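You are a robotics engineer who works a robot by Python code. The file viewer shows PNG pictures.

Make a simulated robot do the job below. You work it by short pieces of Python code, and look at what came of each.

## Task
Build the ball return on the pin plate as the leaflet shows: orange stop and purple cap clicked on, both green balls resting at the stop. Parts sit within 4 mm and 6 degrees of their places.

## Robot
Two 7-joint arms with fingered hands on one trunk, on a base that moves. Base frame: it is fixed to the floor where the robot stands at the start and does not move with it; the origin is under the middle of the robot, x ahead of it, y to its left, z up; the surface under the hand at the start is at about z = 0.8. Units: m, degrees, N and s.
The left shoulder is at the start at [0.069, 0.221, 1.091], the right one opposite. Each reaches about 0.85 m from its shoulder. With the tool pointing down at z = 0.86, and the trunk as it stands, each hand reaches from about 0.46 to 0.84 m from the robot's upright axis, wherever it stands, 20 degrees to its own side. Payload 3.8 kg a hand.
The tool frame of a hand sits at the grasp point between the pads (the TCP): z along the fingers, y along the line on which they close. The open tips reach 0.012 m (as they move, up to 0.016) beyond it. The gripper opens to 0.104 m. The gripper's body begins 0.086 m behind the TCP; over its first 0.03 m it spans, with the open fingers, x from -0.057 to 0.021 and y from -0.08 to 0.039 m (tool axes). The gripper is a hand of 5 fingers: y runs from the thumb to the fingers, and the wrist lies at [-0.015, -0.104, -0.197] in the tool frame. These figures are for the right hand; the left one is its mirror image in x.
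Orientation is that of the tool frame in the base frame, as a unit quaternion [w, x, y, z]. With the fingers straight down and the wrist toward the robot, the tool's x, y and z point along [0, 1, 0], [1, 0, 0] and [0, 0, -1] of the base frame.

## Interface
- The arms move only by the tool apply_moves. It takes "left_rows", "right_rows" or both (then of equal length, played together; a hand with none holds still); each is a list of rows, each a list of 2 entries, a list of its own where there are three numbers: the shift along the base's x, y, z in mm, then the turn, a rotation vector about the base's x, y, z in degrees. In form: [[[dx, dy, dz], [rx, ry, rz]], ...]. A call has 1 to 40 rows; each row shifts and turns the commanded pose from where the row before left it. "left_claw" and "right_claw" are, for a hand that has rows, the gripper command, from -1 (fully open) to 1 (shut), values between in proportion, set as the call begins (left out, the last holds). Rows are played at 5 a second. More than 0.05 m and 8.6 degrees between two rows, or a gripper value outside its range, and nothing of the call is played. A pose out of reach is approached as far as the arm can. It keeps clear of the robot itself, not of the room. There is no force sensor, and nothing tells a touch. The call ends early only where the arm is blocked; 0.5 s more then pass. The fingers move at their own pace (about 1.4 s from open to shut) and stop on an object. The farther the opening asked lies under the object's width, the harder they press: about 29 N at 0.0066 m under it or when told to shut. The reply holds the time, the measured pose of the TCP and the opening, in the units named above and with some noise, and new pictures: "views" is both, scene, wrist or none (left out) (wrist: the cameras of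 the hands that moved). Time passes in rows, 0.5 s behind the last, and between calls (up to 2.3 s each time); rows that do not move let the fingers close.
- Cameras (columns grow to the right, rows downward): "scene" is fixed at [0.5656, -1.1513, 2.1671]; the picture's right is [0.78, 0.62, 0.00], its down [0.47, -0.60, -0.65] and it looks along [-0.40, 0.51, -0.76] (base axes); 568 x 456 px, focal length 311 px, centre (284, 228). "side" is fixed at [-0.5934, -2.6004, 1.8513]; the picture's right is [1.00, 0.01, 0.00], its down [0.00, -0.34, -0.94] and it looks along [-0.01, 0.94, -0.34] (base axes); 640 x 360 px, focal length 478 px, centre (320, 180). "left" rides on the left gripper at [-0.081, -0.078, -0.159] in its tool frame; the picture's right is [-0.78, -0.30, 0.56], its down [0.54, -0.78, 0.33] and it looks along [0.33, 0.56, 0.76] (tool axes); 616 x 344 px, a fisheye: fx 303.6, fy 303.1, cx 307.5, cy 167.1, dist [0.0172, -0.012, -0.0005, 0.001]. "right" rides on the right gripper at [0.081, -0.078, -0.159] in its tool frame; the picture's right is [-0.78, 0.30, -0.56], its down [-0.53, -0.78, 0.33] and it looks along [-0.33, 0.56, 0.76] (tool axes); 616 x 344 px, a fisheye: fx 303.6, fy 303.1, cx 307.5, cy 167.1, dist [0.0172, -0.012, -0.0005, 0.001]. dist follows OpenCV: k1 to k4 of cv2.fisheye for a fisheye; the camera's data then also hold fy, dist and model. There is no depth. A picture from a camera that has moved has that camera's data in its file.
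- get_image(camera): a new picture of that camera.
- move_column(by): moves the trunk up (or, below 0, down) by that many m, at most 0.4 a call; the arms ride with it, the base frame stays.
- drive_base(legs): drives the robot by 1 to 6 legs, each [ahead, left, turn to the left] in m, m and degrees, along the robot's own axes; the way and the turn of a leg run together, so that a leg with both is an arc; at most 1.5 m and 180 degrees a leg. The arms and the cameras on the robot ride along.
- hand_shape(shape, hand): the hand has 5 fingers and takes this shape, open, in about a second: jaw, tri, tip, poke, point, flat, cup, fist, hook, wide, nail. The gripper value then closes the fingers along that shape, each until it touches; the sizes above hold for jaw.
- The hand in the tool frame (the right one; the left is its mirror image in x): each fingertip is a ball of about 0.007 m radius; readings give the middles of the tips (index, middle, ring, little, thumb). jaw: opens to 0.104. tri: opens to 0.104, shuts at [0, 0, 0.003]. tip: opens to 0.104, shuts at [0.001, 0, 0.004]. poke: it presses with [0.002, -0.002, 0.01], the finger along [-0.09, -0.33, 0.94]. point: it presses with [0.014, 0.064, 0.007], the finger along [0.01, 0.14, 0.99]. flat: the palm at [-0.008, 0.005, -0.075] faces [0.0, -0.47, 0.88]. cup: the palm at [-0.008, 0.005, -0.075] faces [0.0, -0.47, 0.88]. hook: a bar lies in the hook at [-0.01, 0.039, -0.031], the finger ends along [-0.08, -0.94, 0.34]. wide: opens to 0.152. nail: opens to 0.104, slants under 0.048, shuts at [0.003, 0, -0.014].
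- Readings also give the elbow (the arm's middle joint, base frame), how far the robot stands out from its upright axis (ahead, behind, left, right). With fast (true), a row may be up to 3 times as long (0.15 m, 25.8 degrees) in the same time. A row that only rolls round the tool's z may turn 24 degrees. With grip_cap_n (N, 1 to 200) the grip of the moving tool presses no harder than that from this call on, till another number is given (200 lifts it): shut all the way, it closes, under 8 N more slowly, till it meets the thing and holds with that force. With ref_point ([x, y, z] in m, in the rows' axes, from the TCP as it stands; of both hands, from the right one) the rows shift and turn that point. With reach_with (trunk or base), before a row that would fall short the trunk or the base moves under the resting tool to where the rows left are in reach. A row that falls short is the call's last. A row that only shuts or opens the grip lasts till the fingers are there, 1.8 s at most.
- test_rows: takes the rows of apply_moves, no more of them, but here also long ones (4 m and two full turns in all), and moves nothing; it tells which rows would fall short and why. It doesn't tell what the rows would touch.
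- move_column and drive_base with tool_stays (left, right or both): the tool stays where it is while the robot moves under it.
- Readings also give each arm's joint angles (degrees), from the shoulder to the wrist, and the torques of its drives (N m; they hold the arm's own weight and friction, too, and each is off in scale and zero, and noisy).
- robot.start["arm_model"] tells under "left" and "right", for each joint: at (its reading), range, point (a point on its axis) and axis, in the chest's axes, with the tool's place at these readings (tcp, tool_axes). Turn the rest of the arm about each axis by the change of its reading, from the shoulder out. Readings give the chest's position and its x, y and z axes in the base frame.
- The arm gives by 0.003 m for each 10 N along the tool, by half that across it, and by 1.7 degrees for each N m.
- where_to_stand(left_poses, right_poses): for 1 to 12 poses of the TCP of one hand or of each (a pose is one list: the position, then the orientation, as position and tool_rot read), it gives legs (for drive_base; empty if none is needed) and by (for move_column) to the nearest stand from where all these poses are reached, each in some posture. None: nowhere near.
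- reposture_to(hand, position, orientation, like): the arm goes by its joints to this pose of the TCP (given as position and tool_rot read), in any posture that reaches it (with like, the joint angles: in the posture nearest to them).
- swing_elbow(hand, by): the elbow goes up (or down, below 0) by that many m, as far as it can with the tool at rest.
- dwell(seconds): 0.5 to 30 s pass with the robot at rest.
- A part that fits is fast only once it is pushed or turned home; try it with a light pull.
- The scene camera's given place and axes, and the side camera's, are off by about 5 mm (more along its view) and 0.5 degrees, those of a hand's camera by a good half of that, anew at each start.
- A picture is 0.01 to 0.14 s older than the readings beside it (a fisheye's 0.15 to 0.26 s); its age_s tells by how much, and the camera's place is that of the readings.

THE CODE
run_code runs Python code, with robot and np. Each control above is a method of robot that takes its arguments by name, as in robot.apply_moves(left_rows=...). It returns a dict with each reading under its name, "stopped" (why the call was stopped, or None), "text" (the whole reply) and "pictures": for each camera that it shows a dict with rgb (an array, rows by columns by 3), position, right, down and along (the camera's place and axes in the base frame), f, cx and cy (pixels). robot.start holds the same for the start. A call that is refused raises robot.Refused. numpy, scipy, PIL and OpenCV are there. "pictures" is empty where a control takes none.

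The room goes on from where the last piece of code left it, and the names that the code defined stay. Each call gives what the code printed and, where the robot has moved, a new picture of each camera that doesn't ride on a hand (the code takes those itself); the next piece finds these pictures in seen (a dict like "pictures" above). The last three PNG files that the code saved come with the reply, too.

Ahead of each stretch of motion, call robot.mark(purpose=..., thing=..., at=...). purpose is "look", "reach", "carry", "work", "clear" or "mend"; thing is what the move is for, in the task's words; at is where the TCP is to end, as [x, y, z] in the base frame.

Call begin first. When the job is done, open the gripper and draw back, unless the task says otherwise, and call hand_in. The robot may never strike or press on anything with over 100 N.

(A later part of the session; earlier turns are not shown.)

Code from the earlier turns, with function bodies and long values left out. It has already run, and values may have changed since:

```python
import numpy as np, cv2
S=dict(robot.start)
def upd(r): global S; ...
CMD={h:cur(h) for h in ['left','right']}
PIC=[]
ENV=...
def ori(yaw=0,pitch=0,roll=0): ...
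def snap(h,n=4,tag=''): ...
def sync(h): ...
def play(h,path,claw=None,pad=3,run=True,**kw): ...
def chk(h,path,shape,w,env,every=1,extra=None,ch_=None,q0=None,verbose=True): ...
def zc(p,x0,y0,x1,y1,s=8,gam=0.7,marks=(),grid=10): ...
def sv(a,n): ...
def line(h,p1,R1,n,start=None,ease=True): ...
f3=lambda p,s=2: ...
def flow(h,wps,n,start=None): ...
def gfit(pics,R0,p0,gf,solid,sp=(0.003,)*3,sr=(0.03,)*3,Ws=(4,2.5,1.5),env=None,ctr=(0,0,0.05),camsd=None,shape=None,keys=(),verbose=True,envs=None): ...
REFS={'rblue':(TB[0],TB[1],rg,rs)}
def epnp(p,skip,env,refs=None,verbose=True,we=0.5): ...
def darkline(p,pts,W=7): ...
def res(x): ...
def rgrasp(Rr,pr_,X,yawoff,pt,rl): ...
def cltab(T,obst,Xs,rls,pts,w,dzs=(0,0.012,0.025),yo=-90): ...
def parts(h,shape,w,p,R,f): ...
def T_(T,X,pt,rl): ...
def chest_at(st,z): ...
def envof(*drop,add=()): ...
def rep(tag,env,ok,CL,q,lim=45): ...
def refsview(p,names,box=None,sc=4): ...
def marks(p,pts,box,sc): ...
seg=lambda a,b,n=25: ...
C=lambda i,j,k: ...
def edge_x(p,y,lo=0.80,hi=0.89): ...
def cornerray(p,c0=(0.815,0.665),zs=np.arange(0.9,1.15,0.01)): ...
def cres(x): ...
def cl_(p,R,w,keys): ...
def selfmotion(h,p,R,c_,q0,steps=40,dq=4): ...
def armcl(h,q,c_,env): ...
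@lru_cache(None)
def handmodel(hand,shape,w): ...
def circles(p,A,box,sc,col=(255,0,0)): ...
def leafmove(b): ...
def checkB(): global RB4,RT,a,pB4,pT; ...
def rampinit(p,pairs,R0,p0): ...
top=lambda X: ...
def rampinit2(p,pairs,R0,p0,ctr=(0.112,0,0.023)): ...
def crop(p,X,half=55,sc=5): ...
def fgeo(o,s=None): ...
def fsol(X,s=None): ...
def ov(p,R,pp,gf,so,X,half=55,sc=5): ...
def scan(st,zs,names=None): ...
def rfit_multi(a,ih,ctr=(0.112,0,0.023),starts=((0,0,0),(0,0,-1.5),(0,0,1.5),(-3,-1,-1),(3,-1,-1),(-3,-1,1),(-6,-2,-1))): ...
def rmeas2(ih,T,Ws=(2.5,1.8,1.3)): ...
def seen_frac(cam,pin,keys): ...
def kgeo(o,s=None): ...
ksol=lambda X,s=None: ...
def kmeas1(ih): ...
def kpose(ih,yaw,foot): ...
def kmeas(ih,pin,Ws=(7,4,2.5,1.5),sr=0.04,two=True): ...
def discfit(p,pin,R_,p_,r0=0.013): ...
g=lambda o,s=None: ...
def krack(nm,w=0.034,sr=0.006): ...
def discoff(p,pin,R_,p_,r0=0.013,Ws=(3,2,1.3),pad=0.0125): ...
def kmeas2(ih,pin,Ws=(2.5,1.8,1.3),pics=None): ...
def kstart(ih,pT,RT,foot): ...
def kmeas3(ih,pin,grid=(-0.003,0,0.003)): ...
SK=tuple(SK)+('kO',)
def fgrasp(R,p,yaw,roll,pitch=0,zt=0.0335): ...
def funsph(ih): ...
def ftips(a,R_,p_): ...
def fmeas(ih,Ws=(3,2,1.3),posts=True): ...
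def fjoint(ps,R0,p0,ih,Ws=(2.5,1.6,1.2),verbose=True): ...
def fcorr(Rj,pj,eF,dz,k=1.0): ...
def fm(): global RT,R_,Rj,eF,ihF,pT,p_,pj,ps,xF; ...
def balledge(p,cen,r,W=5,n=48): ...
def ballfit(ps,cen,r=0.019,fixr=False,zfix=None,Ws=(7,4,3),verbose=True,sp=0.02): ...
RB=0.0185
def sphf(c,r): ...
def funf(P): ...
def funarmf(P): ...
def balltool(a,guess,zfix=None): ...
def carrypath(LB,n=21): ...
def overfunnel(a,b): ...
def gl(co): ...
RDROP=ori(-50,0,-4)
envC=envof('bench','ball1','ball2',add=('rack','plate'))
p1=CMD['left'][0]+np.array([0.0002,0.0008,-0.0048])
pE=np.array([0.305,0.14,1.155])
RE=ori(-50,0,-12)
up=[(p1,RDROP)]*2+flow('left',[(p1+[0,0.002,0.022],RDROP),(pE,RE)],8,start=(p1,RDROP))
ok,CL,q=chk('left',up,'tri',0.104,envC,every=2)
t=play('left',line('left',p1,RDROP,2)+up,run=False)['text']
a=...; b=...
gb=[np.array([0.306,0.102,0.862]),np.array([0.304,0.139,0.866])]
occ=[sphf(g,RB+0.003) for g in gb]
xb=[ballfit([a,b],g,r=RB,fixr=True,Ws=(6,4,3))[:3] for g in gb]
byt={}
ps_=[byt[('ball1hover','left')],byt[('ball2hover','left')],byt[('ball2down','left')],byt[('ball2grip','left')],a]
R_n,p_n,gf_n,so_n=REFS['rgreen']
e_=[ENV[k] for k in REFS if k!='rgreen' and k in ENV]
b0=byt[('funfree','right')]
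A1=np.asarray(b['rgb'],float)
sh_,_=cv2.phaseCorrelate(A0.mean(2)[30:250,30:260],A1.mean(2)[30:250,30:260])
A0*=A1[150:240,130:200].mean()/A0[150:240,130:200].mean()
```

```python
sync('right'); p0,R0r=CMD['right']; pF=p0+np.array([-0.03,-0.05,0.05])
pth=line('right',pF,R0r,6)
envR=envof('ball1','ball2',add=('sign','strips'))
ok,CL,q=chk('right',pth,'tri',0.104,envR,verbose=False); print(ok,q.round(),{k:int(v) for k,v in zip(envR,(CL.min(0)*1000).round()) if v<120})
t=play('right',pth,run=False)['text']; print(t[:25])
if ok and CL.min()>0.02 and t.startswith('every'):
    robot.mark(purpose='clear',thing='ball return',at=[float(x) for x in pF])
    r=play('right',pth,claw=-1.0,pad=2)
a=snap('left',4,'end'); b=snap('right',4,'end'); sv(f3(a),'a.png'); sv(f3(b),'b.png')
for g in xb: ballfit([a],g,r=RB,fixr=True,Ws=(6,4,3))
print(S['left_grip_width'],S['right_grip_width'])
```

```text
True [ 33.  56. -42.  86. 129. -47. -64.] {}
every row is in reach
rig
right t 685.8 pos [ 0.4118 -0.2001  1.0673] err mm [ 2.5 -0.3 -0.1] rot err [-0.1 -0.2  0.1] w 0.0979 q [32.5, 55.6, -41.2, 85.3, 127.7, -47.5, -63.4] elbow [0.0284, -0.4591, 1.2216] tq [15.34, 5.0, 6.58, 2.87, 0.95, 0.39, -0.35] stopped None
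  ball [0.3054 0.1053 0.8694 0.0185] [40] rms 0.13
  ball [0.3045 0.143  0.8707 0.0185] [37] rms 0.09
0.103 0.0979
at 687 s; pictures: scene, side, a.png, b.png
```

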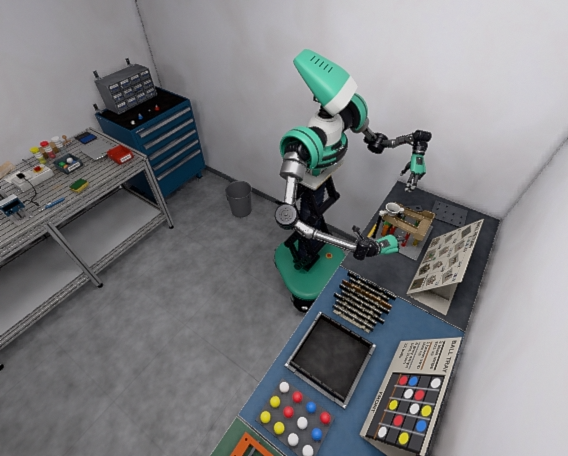

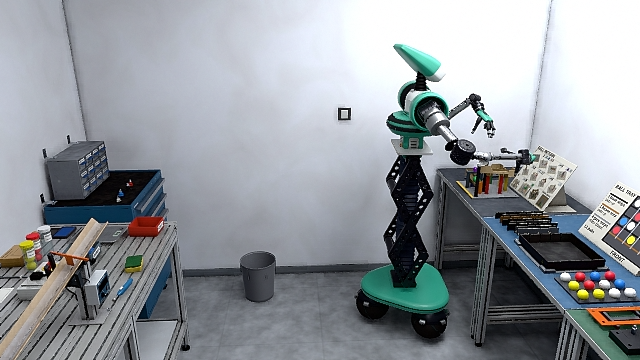

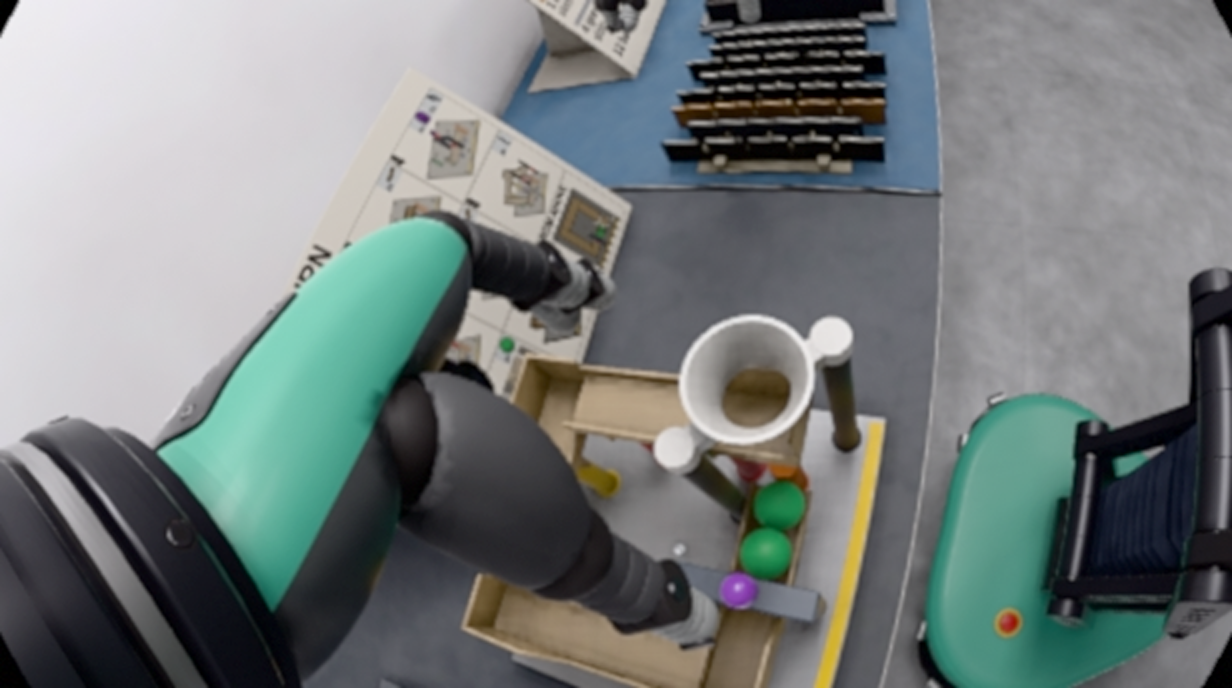

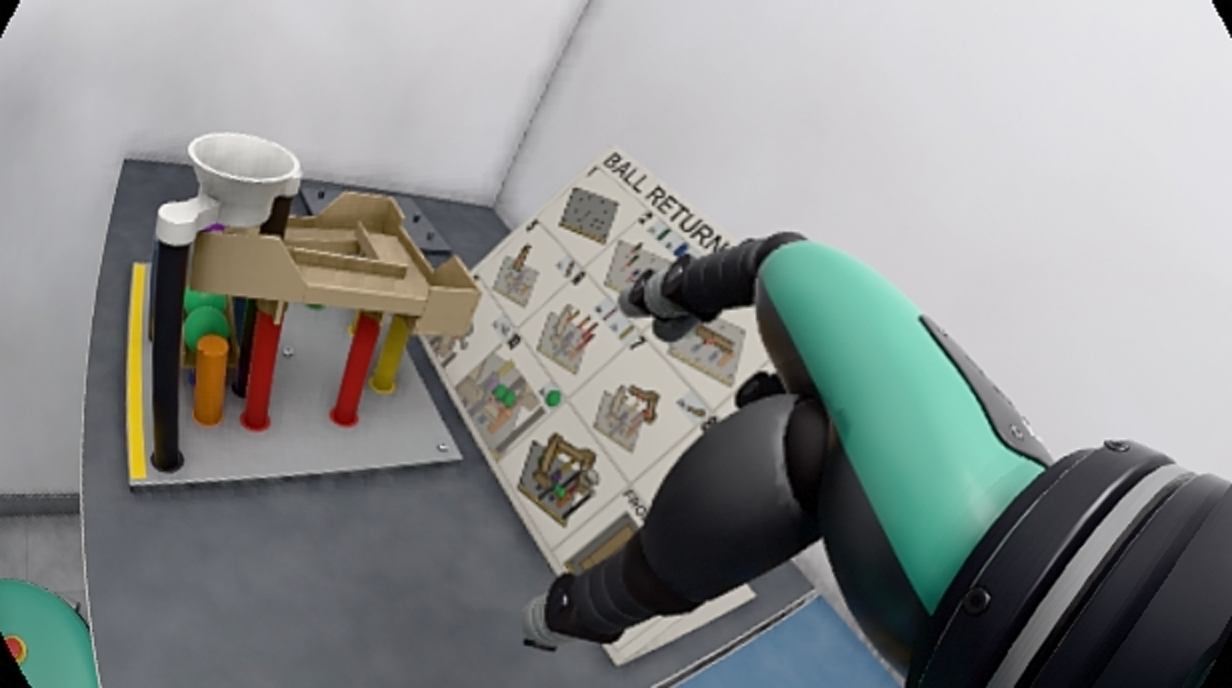

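Request:
hand_in()

```text
Handed in.
```

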